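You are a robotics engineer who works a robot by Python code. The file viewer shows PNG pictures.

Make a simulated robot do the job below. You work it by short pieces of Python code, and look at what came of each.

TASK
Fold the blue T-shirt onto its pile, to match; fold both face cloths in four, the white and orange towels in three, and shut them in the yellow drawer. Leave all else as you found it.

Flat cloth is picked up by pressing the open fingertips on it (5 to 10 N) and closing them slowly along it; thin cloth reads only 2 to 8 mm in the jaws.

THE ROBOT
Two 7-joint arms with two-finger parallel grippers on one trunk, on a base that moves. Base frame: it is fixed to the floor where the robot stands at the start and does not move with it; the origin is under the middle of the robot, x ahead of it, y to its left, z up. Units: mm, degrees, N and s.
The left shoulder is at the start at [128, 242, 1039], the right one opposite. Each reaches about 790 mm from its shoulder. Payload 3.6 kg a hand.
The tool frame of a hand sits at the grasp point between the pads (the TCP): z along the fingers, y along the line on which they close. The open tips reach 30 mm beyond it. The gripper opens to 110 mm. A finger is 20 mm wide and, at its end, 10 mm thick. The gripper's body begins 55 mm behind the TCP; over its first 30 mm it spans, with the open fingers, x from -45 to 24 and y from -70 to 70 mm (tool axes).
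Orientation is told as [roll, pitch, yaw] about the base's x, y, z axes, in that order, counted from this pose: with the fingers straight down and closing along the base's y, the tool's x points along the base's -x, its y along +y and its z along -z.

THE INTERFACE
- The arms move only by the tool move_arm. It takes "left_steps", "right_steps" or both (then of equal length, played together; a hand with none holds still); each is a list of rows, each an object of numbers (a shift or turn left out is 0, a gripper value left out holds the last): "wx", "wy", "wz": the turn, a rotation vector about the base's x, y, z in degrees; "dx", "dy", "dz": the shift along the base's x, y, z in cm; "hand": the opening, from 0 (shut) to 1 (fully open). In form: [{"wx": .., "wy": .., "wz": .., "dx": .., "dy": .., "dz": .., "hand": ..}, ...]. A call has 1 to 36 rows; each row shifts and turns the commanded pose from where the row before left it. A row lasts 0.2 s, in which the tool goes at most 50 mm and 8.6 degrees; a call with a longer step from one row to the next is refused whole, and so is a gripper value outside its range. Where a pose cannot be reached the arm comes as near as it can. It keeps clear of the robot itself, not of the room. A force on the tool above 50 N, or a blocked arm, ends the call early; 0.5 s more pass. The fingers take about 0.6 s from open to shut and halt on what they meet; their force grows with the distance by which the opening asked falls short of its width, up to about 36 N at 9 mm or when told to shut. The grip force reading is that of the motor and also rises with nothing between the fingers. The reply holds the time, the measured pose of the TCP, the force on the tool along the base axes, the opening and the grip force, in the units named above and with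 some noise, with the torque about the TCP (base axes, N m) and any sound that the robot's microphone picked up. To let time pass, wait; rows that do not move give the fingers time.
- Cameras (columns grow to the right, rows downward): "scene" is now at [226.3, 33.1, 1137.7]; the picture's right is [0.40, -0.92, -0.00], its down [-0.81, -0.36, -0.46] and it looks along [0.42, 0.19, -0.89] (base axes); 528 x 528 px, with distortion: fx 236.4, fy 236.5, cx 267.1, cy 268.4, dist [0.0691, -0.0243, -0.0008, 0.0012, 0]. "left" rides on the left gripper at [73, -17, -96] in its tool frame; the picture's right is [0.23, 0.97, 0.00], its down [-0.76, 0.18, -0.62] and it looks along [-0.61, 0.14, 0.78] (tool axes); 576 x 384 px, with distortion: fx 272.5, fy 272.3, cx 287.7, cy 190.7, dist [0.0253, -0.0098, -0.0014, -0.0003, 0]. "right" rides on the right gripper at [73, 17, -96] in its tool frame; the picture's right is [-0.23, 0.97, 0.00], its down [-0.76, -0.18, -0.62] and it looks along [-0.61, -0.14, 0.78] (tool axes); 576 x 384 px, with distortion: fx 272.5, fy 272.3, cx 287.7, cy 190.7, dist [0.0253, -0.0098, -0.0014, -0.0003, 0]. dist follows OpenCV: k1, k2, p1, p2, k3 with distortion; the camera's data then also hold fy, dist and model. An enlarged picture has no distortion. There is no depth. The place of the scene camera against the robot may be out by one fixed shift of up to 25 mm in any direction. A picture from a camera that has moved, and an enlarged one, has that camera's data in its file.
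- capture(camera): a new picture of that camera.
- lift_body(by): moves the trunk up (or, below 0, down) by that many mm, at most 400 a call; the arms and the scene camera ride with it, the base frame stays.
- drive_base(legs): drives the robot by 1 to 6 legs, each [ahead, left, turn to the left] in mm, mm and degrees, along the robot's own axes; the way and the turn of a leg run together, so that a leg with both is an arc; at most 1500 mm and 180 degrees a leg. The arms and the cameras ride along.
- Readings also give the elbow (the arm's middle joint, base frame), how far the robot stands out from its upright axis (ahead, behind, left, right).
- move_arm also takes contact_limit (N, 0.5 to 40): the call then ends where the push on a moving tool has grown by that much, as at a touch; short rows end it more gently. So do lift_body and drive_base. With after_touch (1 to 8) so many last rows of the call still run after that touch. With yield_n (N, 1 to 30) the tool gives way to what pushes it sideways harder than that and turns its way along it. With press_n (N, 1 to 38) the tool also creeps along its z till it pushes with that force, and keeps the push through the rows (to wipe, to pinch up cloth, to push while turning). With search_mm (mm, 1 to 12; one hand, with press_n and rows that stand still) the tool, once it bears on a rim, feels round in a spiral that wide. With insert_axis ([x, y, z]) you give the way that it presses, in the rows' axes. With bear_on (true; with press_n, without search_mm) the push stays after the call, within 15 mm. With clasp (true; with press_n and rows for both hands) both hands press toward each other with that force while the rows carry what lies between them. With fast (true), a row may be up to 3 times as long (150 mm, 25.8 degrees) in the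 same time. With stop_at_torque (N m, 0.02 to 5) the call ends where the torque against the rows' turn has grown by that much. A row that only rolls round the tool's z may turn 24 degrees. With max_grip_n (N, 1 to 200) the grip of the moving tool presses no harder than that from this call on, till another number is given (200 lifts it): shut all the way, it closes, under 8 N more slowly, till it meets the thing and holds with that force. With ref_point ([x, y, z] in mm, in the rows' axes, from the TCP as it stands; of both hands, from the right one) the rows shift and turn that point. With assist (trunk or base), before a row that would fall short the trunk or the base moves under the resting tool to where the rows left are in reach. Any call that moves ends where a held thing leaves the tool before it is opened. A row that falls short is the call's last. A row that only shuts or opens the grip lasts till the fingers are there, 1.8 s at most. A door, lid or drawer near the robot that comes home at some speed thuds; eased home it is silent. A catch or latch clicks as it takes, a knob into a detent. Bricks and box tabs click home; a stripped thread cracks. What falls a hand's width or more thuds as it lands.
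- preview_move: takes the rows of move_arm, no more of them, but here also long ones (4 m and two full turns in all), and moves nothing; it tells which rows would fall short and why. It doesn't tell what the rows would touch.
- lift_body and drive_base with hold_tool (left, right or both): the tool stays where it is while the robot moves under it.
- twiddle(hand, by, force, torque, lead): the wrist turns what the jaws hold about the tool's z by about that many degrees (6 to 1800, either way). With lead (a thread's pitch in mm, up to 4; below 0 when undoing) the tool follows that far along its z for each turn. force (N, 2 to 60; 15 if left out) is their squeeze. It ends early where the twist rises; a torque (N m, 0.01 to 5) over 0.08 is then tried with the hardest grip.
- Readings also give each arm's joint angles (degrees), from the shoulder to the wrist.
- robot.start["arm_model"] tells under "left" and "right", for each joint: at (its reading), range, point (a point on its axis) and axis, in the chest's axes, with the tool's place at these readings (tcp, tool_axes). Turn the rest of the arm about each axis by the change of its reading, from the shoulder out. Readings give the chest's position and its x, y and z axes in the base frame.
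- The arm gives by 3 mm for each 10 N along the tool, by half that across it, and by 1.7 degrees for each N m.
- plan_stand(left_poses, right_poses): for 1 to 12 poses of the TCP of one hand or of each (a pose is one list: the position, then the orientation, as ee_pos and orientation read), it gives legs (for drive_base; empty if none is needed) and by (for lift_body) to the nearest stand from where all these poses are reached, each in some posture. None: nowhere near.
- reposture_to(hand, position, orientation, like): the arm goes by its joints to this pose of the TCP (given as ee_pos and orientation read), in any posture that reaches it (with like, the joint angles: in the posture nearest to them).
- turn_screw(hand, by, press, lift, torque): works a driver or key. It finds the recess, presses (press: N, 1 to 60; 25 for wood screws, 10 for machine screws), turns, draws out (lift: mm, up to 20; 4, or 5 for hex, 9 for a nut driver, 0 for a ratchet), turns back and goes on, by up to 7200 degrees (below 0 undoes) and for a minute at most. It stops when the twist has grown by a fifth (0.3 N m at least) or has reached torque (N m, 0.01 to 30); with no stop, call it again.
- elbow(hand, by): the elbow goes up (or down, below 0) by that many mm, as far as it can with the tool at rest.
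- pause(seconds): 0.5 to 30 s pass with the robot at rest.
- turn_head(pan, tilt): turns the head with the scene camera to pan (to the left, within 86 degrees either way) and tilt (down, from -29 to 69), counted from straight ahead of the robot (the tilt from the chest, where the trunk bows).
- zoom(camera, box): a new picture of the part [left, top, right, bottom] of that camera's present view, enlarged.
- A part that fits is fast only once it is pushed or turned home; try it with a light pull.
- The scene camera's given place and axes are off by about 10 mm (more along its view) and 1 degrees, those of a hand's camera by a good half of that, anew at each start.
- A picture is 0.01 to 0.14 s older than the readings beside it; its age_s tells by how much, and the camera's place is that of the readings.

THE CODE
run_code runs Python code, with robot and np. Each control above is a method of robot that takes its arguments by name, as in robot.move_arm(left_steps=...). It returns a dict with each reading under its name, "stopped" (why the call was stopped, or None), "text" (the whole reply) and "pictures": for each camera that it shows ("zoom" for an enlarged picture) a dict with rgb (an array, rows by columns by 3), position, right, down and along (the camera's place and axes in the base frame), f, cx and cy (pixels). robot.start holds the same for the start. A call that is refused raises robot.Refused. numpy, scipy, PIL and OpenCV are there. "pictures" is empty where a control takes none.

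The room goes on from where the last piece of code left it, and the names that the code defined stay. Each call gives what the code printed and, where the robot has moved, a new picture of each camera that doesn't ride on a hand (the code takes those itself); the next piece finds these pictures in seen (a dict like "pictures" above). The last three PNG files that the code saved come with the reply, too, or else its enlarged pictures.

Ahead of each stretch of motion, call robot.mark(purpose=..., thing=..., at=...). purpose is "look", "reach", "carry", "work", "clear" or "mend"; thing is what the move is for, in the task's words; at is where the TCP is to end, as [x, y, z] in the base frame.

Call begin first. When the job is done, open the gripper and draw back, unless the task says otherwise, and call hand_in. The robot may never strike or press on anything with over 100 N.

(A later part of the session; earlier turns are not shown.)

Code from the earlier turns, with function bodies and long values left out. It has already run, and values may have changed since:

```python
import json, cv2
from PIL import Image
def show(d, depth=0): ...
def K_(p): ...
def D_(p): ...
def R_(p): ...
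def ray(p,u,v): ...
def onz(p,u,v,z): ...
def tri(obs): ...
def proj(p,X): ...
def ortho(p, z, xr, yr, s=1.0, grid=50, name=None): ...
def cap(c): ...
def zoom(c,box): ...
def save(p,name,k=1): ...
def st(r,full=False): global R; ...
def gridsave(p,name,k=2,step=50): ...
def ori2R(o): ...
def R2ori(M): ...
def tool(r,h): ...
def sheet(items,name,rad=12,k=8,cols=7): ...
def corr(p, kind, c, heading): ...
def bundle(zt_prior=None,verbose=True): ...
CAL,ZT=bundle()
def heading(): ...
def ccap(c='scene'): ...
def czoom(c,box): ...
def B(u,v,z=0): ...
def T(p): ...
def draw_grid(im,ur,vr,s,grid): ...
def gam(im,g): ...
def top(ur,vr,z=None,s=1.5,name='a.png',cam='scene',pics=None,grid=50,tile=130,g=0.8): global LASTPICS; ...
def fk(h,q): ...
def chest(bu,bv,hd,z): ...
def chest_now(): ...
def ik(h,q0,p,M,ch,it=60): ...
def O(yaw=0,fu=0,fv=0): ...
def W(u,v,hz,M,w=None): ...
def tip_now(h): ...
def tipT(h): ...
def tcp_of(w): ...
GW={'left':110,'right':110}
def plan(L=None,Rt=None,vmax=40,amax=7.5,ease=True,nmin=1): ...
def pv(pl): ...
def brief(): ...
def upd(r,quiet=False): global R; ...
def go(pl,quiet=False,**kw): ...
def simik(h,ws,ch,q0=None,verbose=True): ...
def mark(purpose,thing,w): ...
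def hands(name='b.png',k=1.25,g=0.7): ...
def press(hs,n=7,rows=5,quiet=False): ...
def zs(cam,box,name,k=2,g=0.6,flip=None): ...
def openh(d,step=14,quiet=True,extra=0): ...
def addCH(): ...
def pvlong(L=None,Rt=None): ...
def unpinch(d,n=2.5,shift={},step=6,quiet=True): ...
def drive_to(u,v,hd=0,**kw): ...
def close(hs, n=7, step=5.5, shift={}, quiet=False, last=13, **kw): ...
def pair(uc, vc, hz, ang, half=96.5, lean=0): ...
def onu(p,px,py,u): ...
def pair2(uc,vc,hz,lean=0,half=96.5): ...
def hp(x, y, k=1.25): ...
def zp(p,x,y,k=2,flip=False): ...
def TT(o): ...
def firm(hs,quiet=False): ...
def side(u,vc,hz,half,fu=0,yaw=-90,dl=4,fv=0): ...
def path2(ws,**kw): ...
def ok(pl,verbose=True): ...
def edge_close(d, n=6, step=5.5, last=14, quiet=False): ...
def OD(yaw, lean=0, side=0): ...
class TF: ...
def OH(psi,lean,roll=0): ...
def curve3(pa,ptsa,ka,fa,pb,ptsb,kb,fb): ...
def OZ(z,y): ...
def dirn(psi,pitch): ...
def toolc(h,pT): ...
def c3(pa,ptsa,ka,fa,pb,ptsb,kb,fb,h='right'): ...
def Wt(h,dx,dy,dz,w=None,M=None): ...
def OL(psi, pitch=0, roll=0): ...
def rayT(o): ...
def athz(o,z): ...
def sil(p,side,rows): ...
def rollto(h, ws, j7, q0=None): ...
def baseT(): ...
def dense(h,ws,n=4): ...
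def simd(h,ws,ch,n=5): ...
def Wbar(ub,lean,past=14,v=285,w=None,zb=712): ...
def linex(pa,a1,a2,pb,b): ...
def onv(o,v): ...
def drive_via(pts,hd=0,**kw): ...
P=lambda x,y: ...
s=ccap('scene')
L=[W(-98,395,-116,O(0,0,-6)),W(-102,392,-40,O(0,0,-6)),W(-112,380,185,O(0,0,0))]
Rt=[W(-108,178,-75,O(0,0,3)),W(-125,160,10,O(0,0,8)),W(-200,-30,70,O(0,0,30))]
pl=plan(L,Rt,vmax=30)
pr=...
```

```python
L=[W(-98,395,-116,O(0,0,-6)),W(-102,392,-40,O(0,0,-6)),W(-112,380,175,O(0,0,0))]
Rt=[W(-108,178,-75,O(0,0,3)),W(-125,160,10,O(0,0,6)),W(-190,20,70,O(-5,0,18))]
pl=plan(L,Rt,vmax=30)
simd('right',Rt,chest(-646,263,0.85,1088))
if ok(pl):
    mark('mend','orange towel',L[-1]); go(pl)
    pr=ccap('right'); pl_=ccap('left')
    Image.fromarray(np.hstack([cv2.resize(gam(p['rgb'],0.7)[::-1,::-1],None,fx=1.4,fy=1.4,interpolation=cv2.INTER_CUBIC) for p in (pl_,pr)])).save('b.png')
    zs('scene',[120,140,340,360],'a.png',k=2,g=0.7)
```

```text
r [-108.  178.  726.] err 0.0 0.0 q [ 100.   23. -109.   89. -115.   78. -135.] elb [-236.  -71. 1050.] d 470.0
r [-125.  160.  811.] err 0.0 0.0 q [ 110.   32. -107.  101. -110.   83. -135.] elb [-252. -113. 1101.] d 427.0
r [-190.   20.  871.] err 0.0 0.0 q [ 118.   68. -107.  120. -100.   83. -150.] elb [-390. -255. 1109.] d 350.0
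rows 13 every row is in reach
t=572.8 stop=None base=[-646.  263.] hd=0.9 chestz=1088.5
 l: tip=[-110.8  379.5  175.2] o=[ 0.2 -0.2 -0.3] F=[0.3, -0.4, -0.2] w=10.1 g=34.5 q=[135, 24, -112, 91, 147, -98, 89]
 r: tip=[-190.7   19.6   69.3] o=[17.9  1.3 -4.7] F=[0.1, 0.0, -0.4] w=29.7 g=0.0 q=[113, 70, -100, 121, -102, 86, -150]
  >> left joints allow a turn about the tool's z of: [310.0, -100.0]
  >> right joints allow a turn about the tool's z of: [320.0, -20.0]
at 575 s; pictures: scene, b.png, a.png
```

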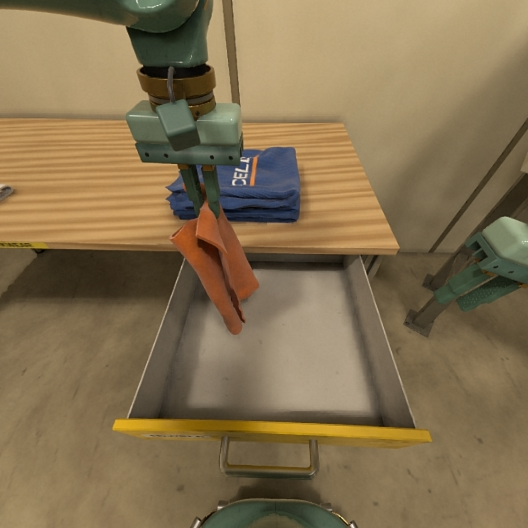

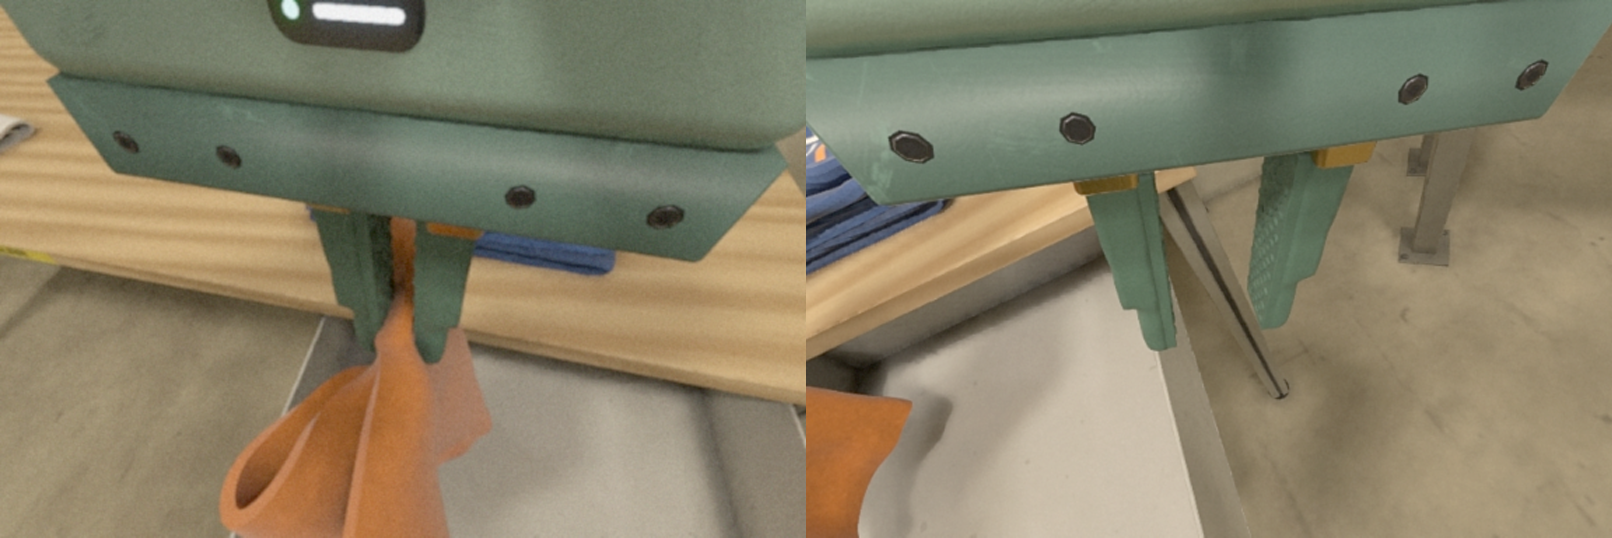

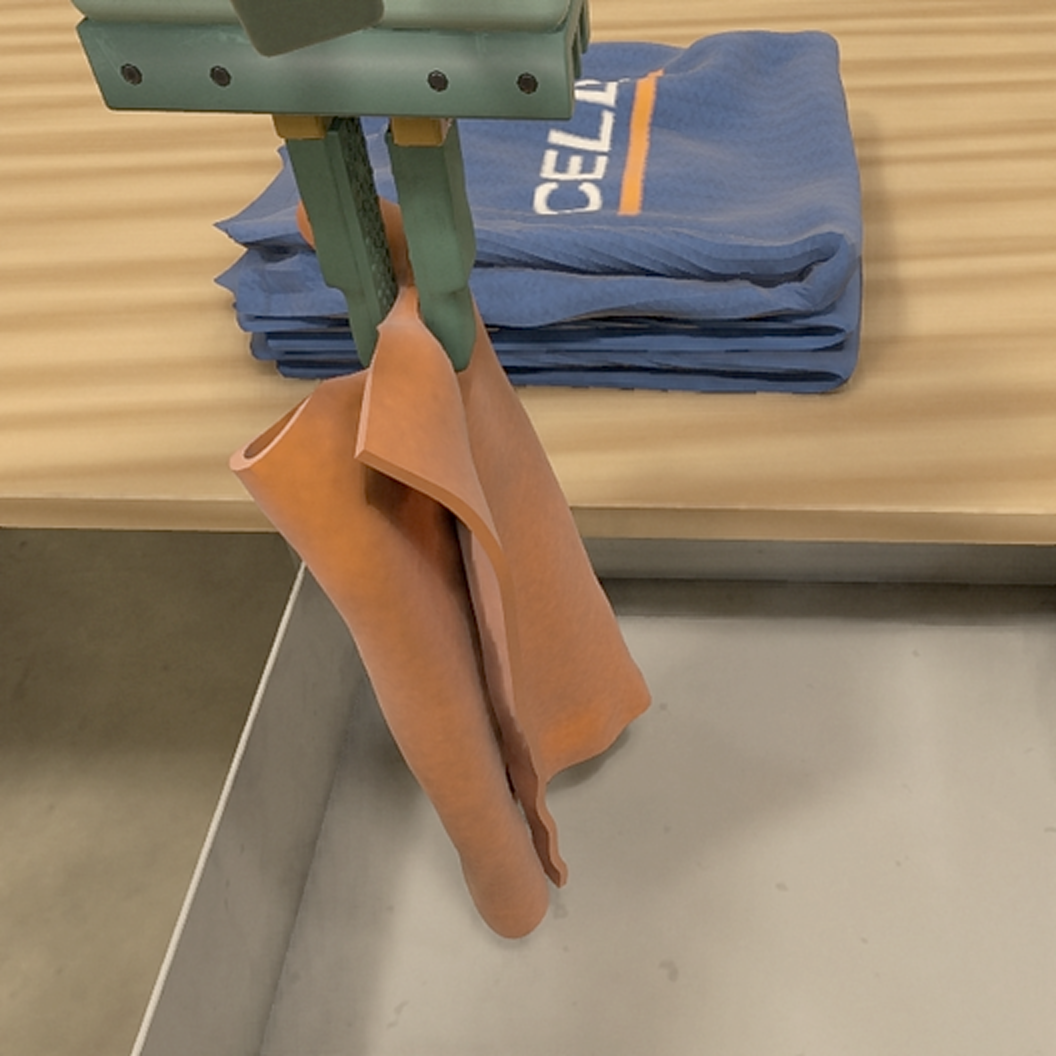

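```python
p1=zs('scene',[200,265,280,345],'a.png',k=2,g=0.6)
p2=zs('right',[426,0,576,130],'b.png',k=2,g=0.6)
p3=zs('left',[200,0,450,170],'c.png',k=2,g=0.6)
```

```text
at 576 s; pictures: a.png, b.png, c.png
```

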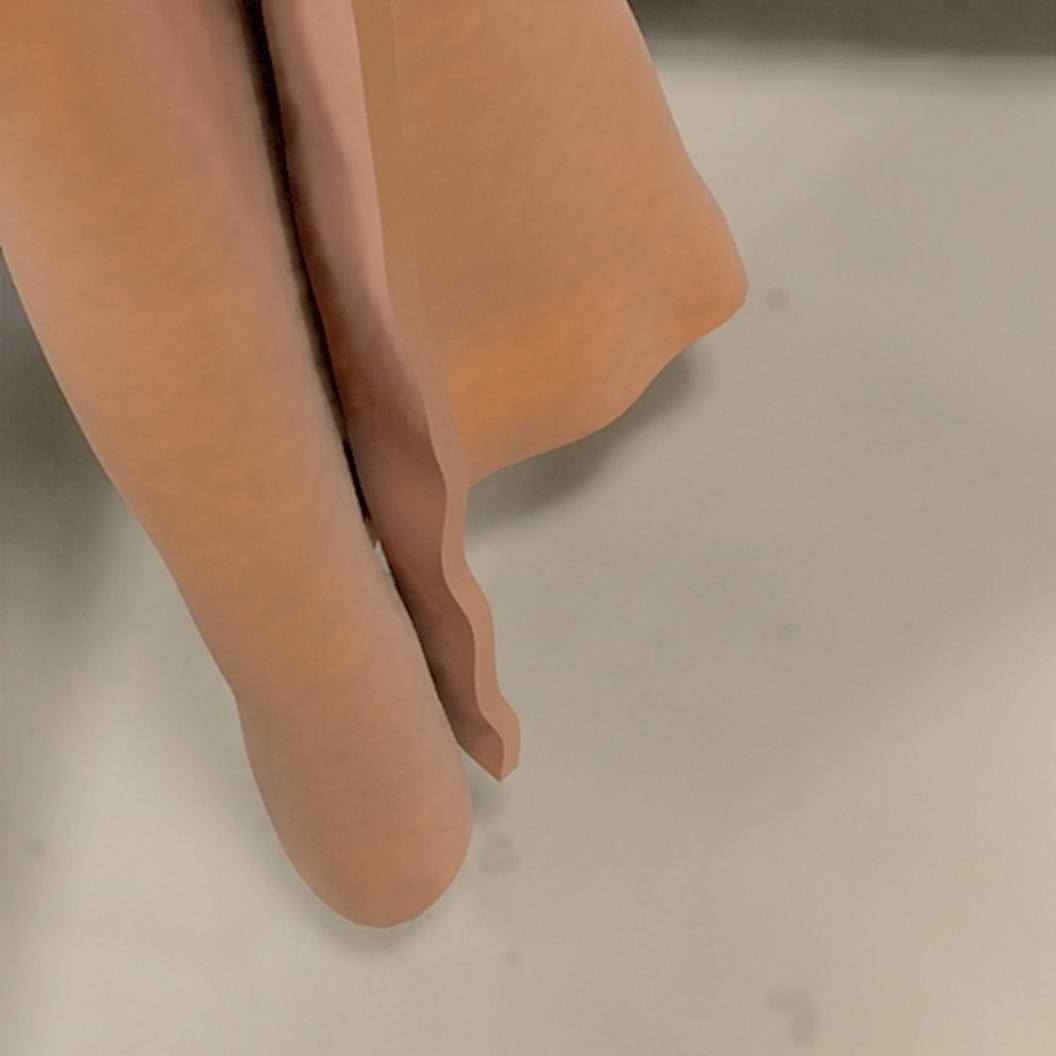

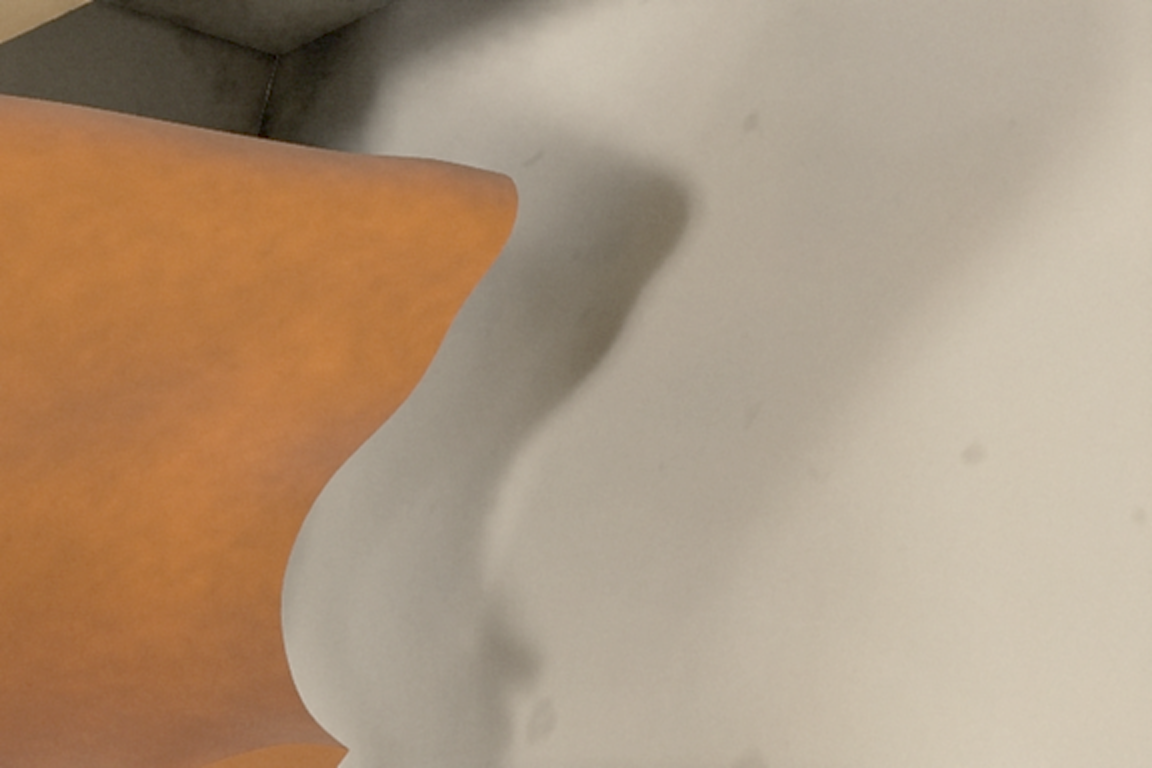

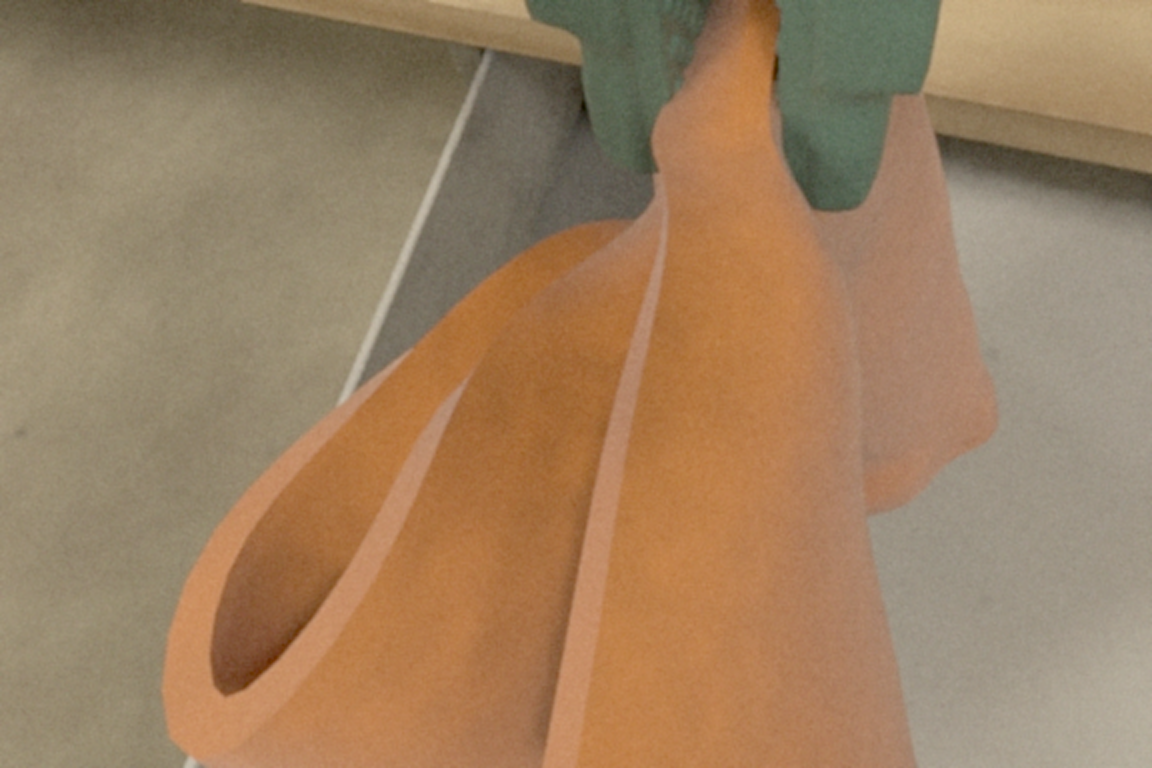

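```python
print(athz(zp(p1,380,920),-108),athz(zp(p1,745,290),-108),athz(zp(p1,500,775),-108))
ch=chest(-646,263,0.85,1088)
L=[W(-82,148,165,O(0,0,-22))]
LAY=[W(-82,190,118,O(0,0,-26)),W(-82,250,64,O(0,0,-28)),W(-82,312,4,O(0,0,-25)),W(-82,364,-56,O(0,0,-16)),W(-82,392,-96,O(0,0,-5)),W(-82,410,-118,O(0,0,2))]
simd('left',L+LAY,ch)
Rt=[W(-200,-40,70,O(-8,0,18))]
pl=plan(L,Rt,vmax=25)
if ok(pl):
    mark('mend','orange towel',L[-1]); go(pl)
    pr=ccap('right'); pl_=ccap('left')
    Image.fromarray(np.hstack([cv2.resize(gam(p['rgb'],0.7)[::-1,::-1],None,fx=1.4,fy=1.4,interpolation=cv2.INTER_CUBIC) for p in (pl_,pr)])).save('b.png')
    p1=zs('scene',[230,130,450,350],'a.png',k=2,g=0.7)
```

```text
[-171.19475204  379.49731618 -108.        ] [ -40.08859806  325.87080044 -108.        ] [-144.1876506   362.30903432 -108.        ]
l [-82. 148. 966.] err 0.0 0.0 q [113.  -1. -87.  63. 134. -92.  91.] elb [-233.  475. 1133.] d 542.0
l [-82. 190. 919.] err 0.0 0.0 q [104.  10. -83.  76. 124. -87.  90.] elb [-228.  534. 1084.] d 509.0
l [-82. 250. 865.] err 0.0 0.0 q [ 95.  21. -81.  84. 118. -84.  84.] elb [-243.  593. 1038.] d 484.0
l [-82. 312. 805.] err 0.0 0.0 q [ 88.  28. -81.  87. 114. -83.  78.] elb [-263.  631. 1007.] d 476.0
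l [-82. 364. 745.] err 0.0 0.0 q [ 85.  30. -84.  85. 108. -85.  77.] elb [-273.  640.  991.] d 483.0
l [-82. 392. 705.] err 0.0 0.0 q [ 84.  27. -88.  81. 103. -90.  81.] elb [-268.  625.  983.] d 495.0
l [-82. 410. 683.] err 0.0 0.0 q [ 83.  25. -91.  78. 100. -94.  83.] elb [-266.  613.  976.] d 504.0
rows 11 every row is in reach
t=579.3 stop=None base=[-646.  263.] hd=0.9 chestz=1088.5
 l: tip=[-82.  147.9 164. ] o=[-21.6   0.    0.4] F=[0.1, 0.3, -0.2] w=9.8 g=34.2 q=[122, -2, -101, 63, 144, -81, 84]
 r: tip=[-199.   -39.6   70.5] o=[17.9  2.4 -7.6] F=[0.1, 0.3, -0.5] w=29.7 g=0.0 q=[113, 78, -101, 118, -102, 90, -160]
  >> left joints allow a turn about the tool's z of: [280.0, -100.0]
  >> right joints allow a turn about the tool's z of: [330.0, -10.0]
at 581 s; pictures: scene, b.png, a.png
```

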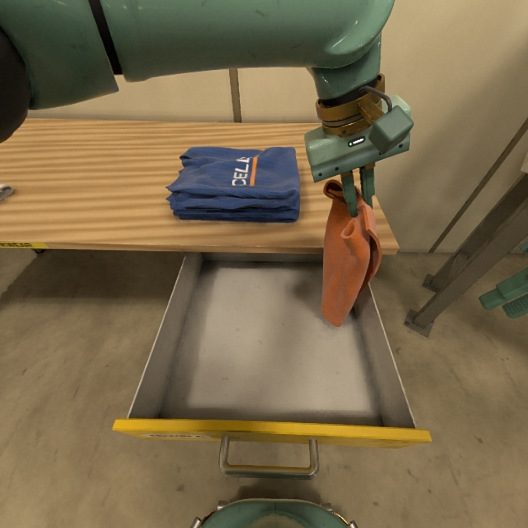

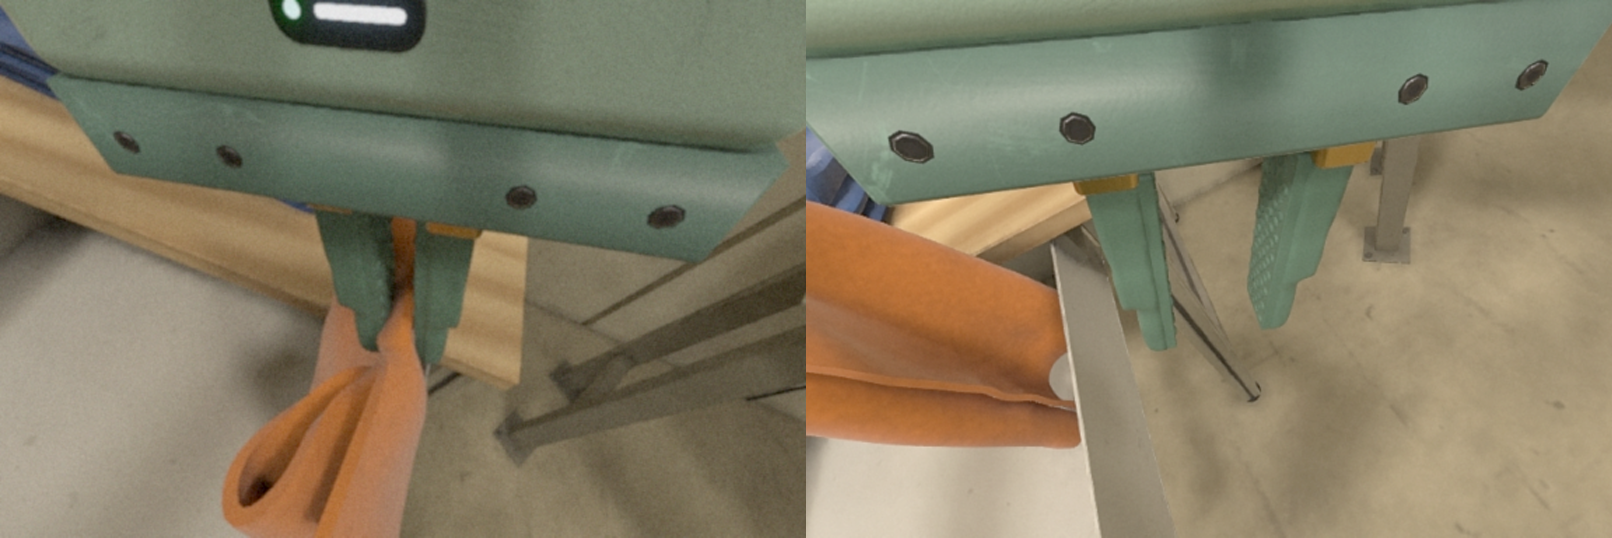

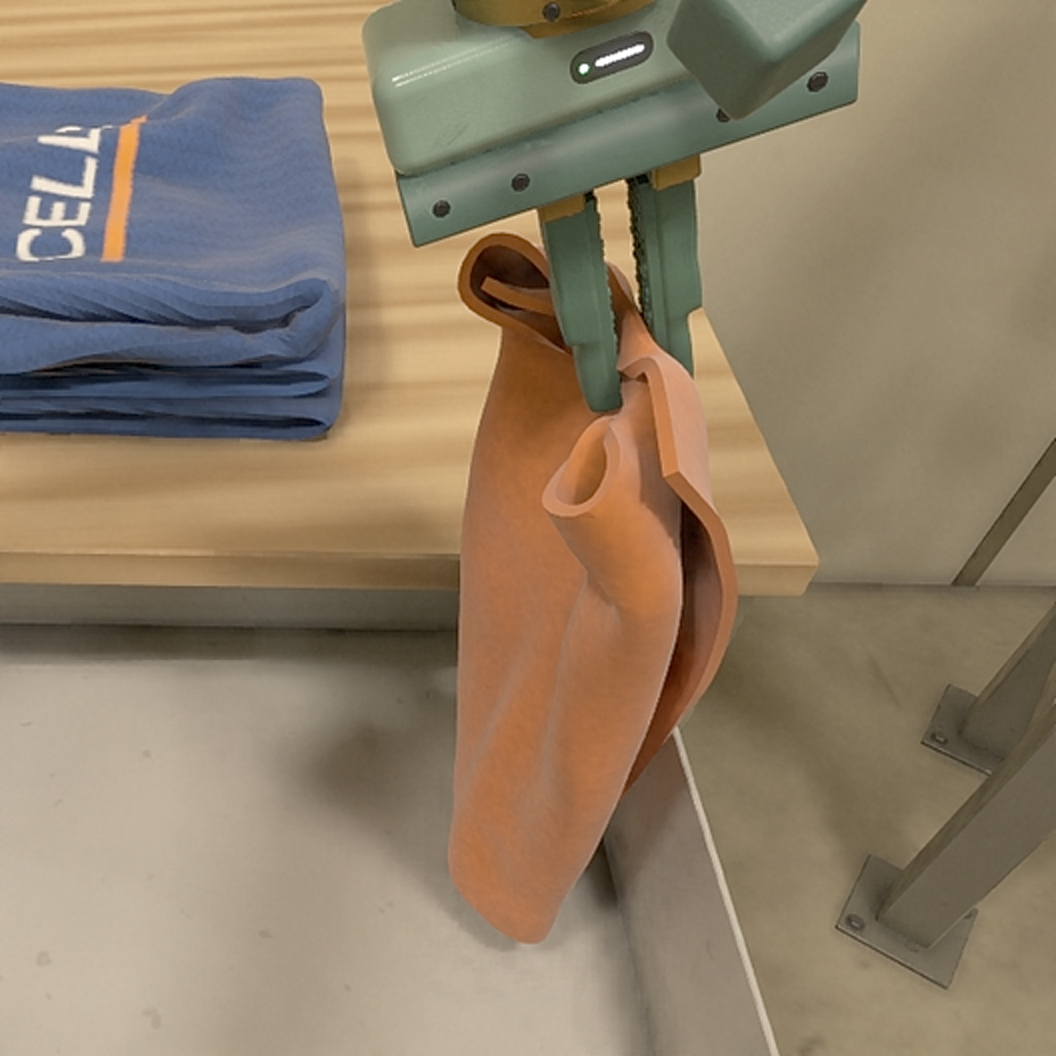

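```python
print(athz(zp(p1,535,940),-118),athz(zp(p1,455,875),-118))
L=[W(-82,128,152,O(0,0,-25))]
pl=plan(L,None,vmax=10)
if ok(pl): go(pl,quiet=True)
L=[W(-82,175,118,O(0,0,-28)),W(-82,240,64,O(0,0,-30)),W(-82,304,4,O(0,0,-26))]
pl=plan(L,None,vmax=22)
if ok(pl):
    mark('mend','orange towel',LAY[-1]); go(pl)
    pr=ccap('right'); pl_=ccap('left')
    Image.fromarray(np.hstack([cv2.resize(gam(p['rgb'],0.7)[::-1,::-1],None,fx=1.4,fy=1.4,interpolation=cv2.INTER_CUBIC) for p in (pl_,pr)])).save('b.png')
    p1=zs('scene',[220,215,380,375],'a.png',k=2,g=0.7)
```

```text
[-138.57216819  131.01865072 -118.        ] [-104.46874374  164.52557969 -118.        ]
rows 4 every row is in reach
rows 12 every row is in reach
t=585.8 stop=None base=[-646.  263.] hd=0.9 chestz=1088.2
 l: tip=[-82.1 304.4   3.1] o=[-26.    0.2   0.1] F=[0.4, 0.0, 0.2] w=9.8 g=33.7 q=[105, 26, -106, 86, 125, -62, 69]
 r: tip=[-199.1  -39.4   70.6] o=[17.9  2.4 -7.6] F=[0.1, -0.1, -0.5] w=29.7 g=0.1 q=[113, 78, -100, 118, -102, 91, -160]
  >> left joints allow a turn about the tool's z of: [250.0, -130.0]
at 586 s; pictures: scene, b.png, a.png
```

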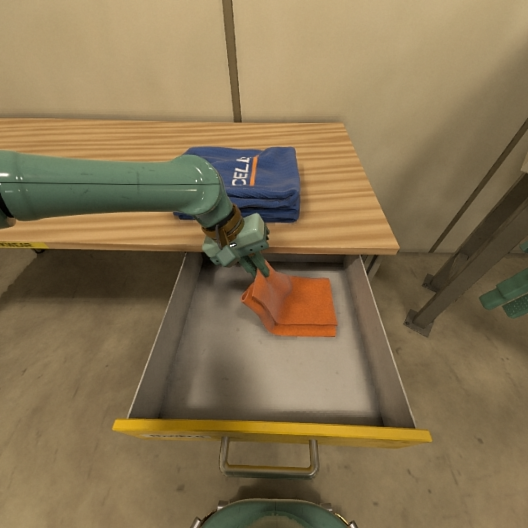

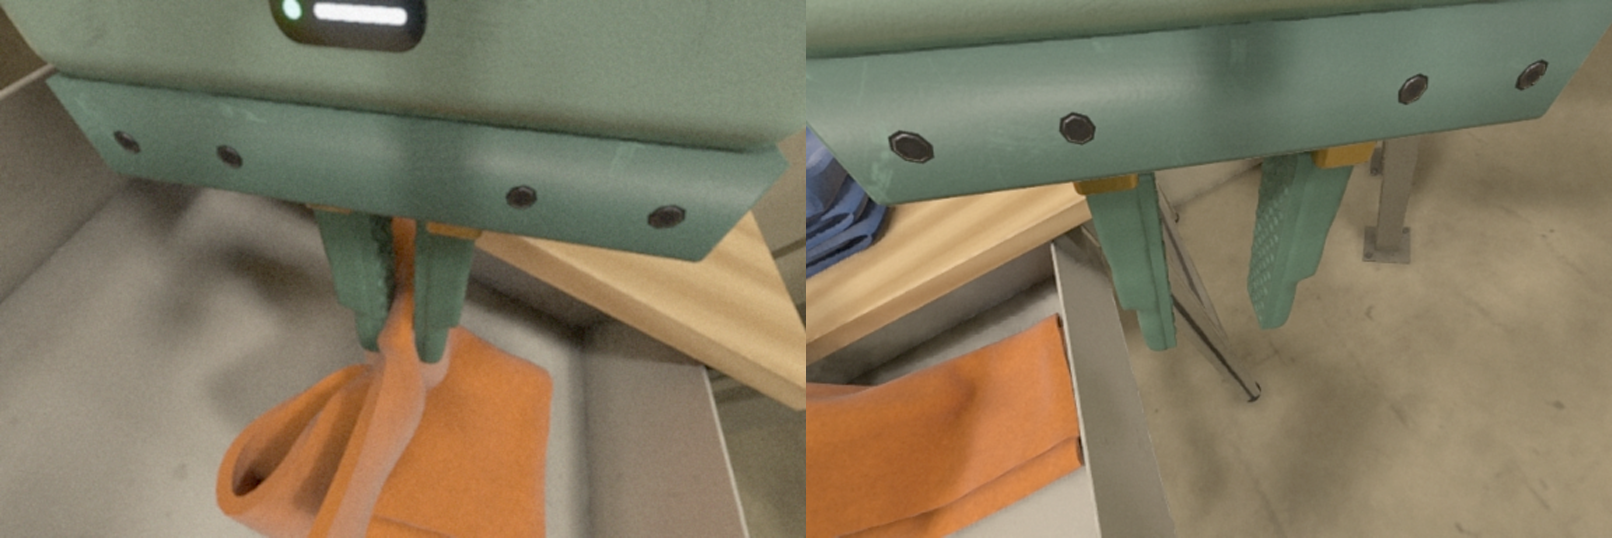

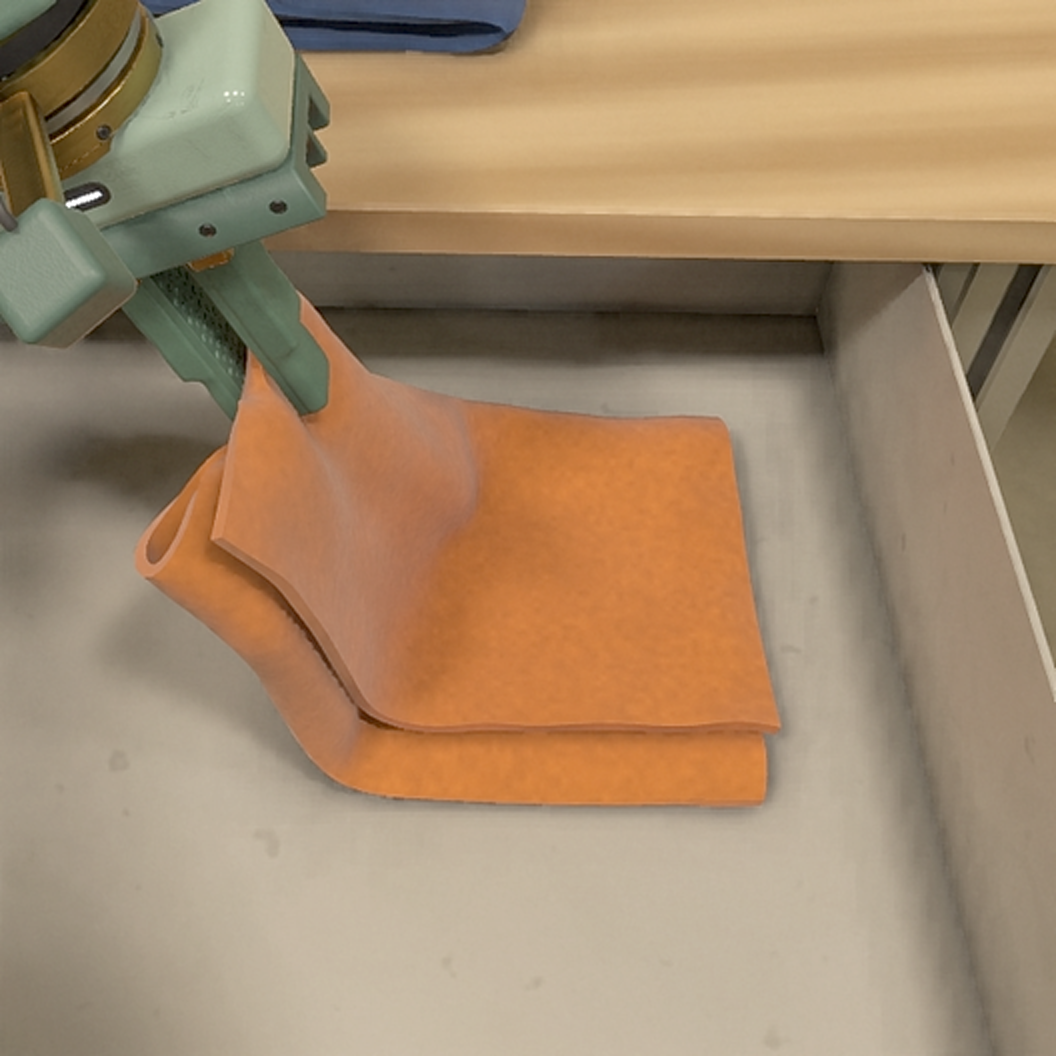

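```python
for xy in [(722,420),(778,725),(765,800)]: print(athz(zp(p1,*xy),-124))
p2=zs('right',[330,35,470,175],'b.png',k=2,g=0.6)
```

```text
[   4.9090064   133.31287876 -124.        ]
[-131.55713378  132.80900851 -124.        ]
[-159.78117794  141.8130711  -124.        ]
at 586 s; pictures: b.png
```

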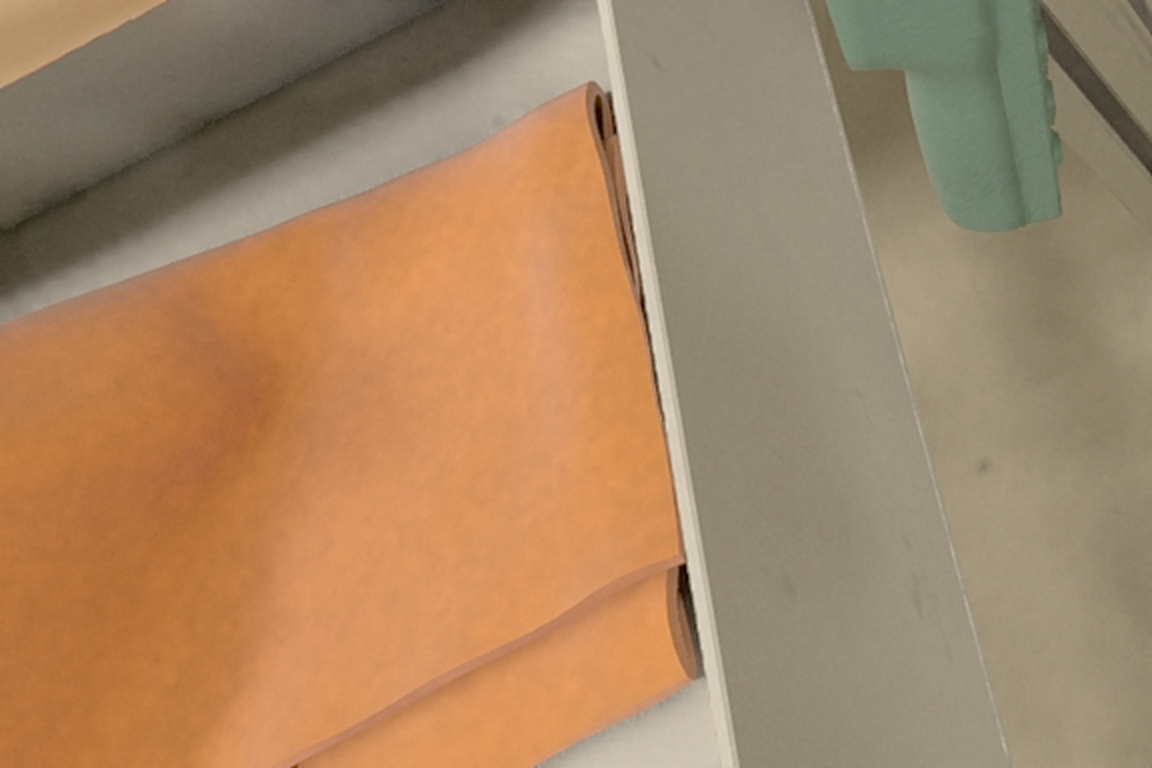

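```python
L=[W(-80,360,-50,O(0,0,-17)),W(-78,394,-92,O(0,0,-6)),W(-77,413,-117,O(0,0,3))]
pl=plan(L,None,vmax=18)
if ok(pl):
    mark('carry','orange towel',L[-1]); go(pl)
    _=top((-250,100),(40,540),z=ZT-125,s=2,name='a.png')
    p3=zs('left',[100,0,480,250],'b.png',k=2,g=0.6)
```

```text
rows 11 every row is in reach
t=588.6 stop=None base=[-646.  263.] hd=0.9 chestz=1087.9
 l: tip=[ -77.2  412.6 -116.4] o=[ 3.2  0.  -0.1] F=[0.2, -0.6, 1.2] w=9.4 g=32.6 q=[102, 18, -122, 76, 114, -71, 77]
 r: tip=[-199.1  -39.4   70.6] o=[17.9  2.4 -7.6] F=[0.2, 0.1, -0.6] w=29.7 g=0.0 q=[114, 78, -100, 118, -102, 91, -160]
  >> left joints allow a turn about the tool's z of: [250.0, -100.0]
at 589 s; pictures: scene, a.png, b.png
```

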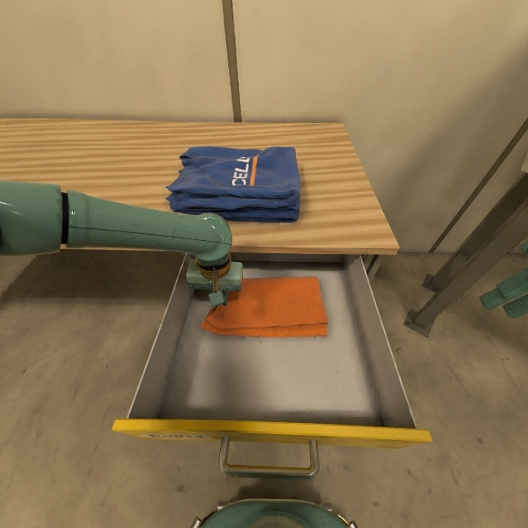

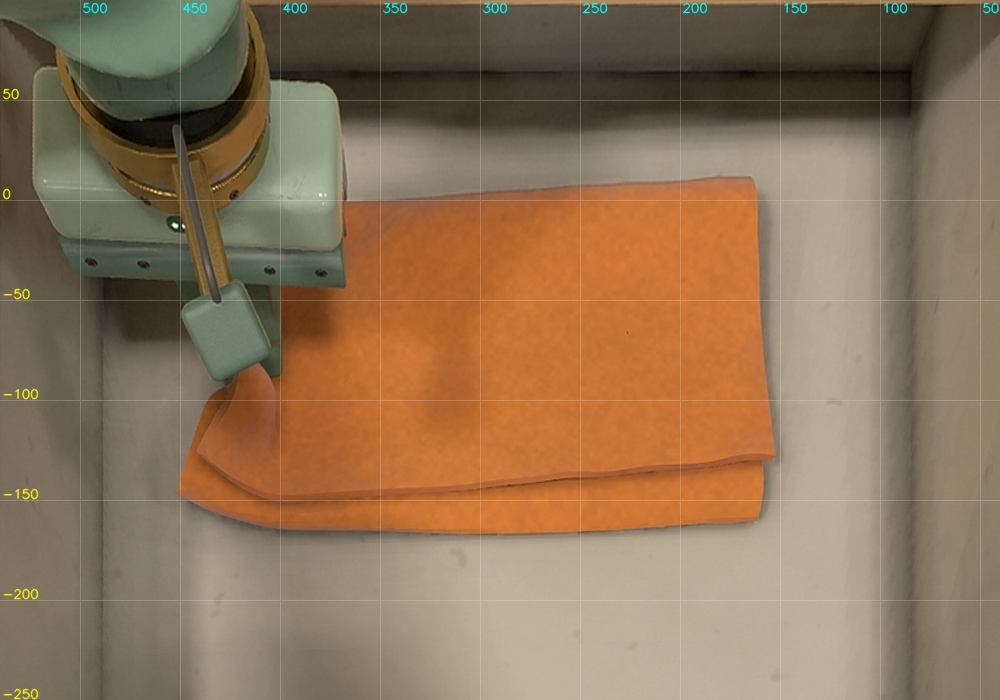

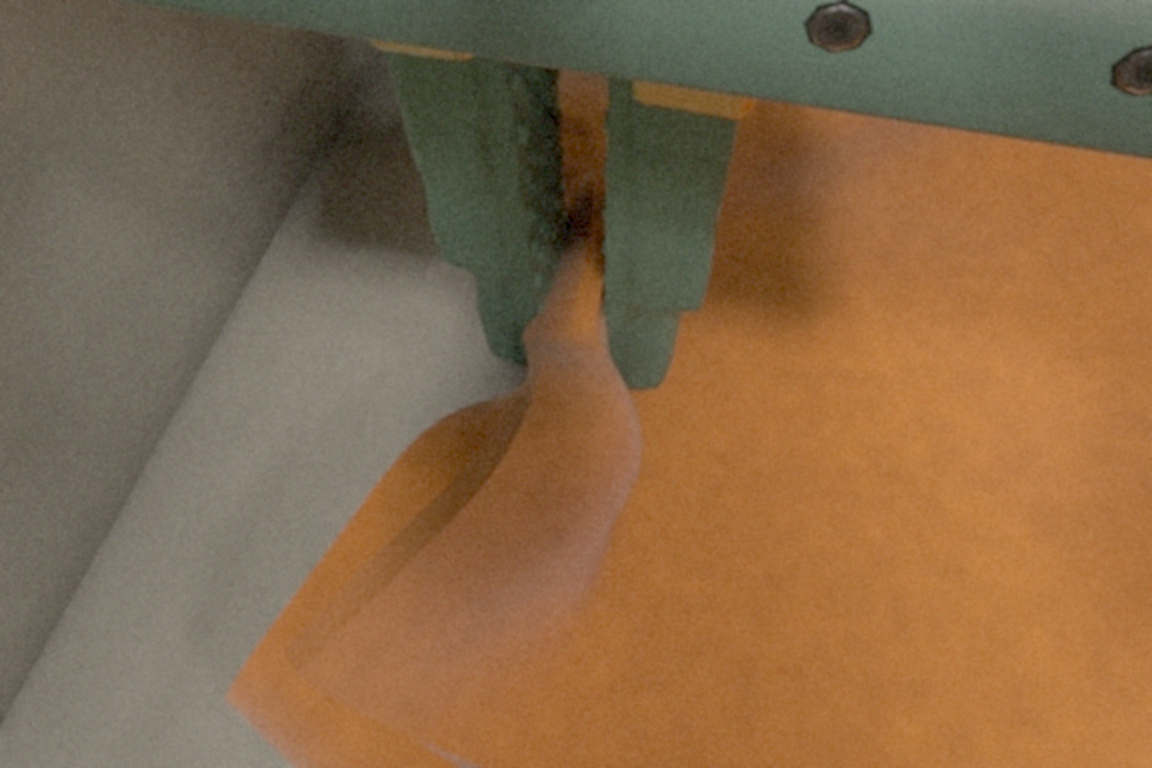

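```python
GW['left']=R['left_gripper_width']
L=[W(-77,418,-114,O(0,0,5),36),W(-77,435,-113,O(0,0,12))]
pl=plan(L,None,vmax=5,ease=False)
mark('clear','orange towel',W(-150,420,60,O()))
if ok(pl): go(pl,quiet=True)
L=[W(-80,436,-75,O(0,0,12)),W(-120,430,10,O(0,0,6)),W(-170,440,90,O(0,0,0))]
pl=plan(L,None,vmax=35)
if ok(pl):
    go(pl)
    _=top((-250,100),(40,540),z=ZT-125,s=2,name='a.png')
    p3=zs('scene',[180,260,280,360],'b.png',k=2,g=0.6)
```

```text
rows 5 every row is in reach
rows 8 every row is in reach
t=592.7 stop=None base=[-646.  263.] hd=0.9 chestz=1087.9
 l: tip=[-170.   438.9   90.1] o=[-0.  -0.1  0.1] F=[0.2, 0.1, 0.8] w=35.7 g=0.0 q=[132, 38, -119, 114, 131, -85, 92]
 r: tip=[-199.1  -39.6   70.4] o=[17.9  2.4 -7.7] F=[0.0, 0.0, -0.5] w=29.7 g=0.1 q=[114, 78, -100, 118, -102, 91, -160]
  >> left joints allow a turn about the tool's z of: [310.0, -100.0]
at 593 s; pictures: scene, a.png, b.png
```

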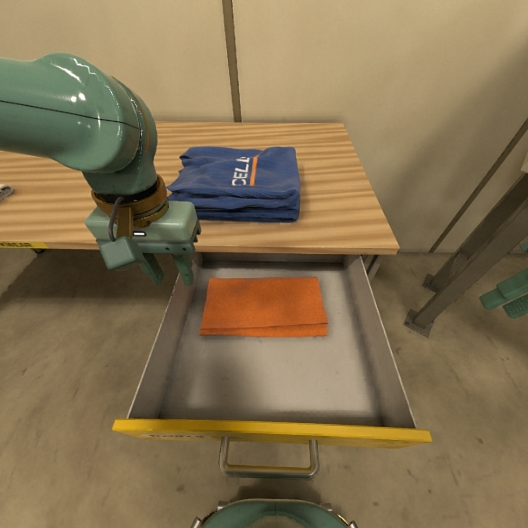

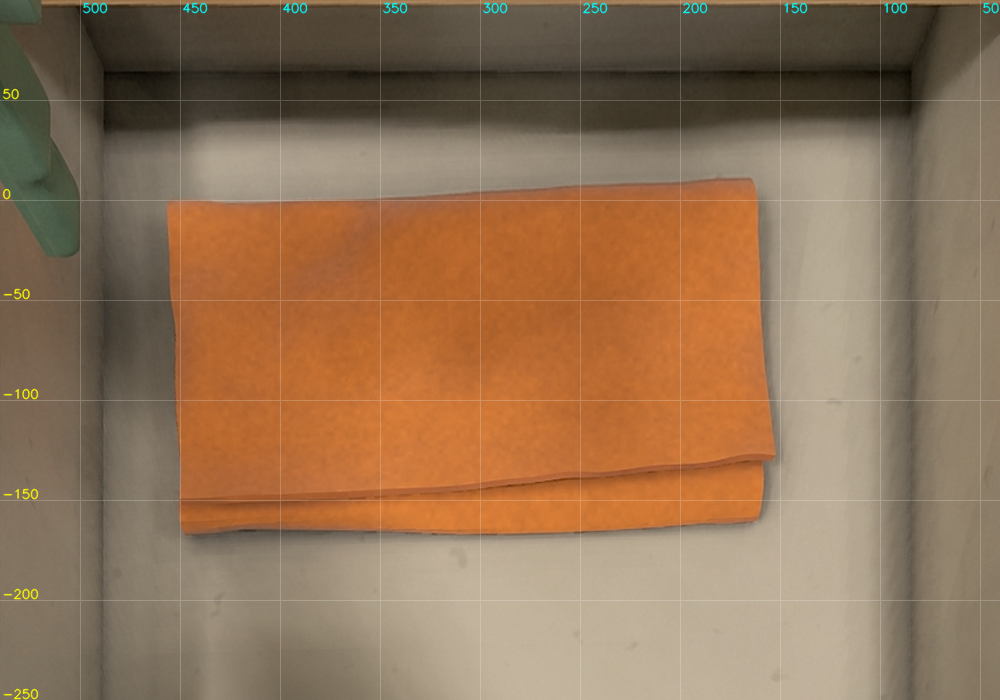

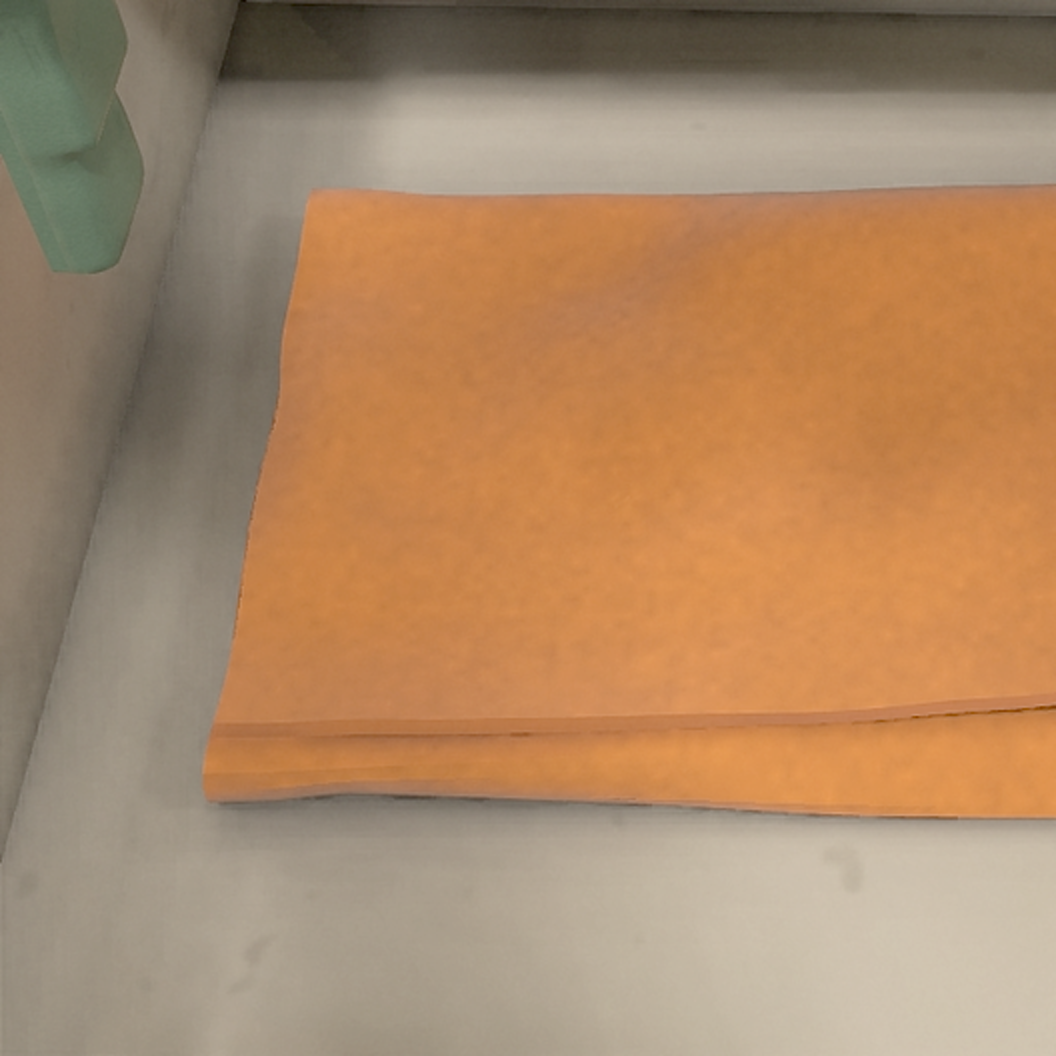

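```python
print(R['trunk travel left (down, up)'],R['stands out'],R['head pan, tilt'])
mark('reach','white towel',W(122,1050,60,O()))
drive_via([(-635,790),(-262,1235)])
_=top((-20,330),(950,1560),z=ZT+14,s=2,name='a.png')
HP=hands('b.png')
```

```text
[-202.0, 561.0] [530.0, 320.0, 490.0, 610.0] [0.0, 50.1]
t=600.8 stop=None base=[-257. 1242.] hd=-0.2 chestz=1087.9
 l: tip=[ 226.3 1402.5   90.1] o=[ 0.   0.1 -1.2] F=[0.1, -0.4, 0.6] w=35.7 g=0.1 q=[132, 38, -119, 114, 131, -86, 92]
 r: tip=[186.5 924.5  70.8] o=[17.9  2.4 -8.9] F=[0.3, -0.1, -0.5] w=29.7 g=0.0 q=[114, 78, -100, 118, -102, 91, -160]
at 601 s; pictures: scene, a.png, b.png
```

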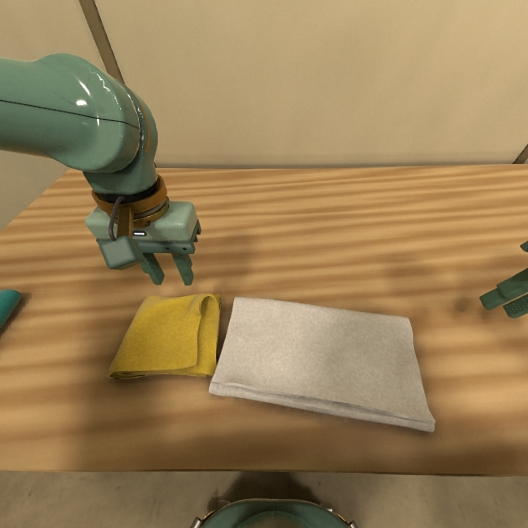

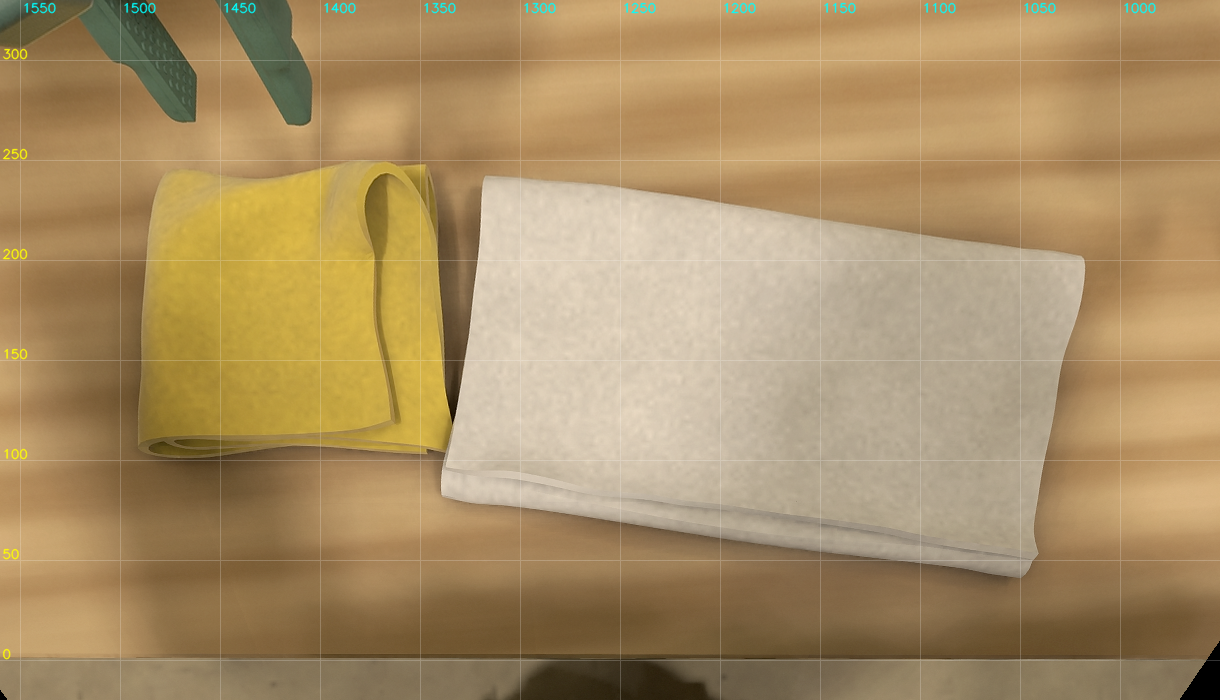

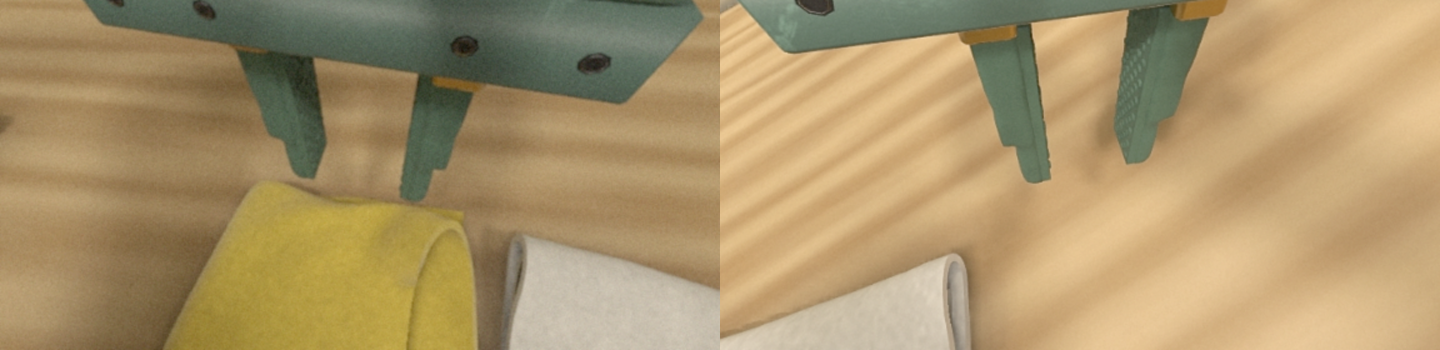

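```python
p1=zs('scene',[100,275,230,405],'a.png',k=2,g=0.7)
p2=zs('left',[170,0,470,170],'b.png',k=2,g=0.7)
p3=zs('right',[350,0,530,110],'c.png',k=2,g=0.7)
```

```text
at 601 s; pictures: a.png, b.png, c.png
```

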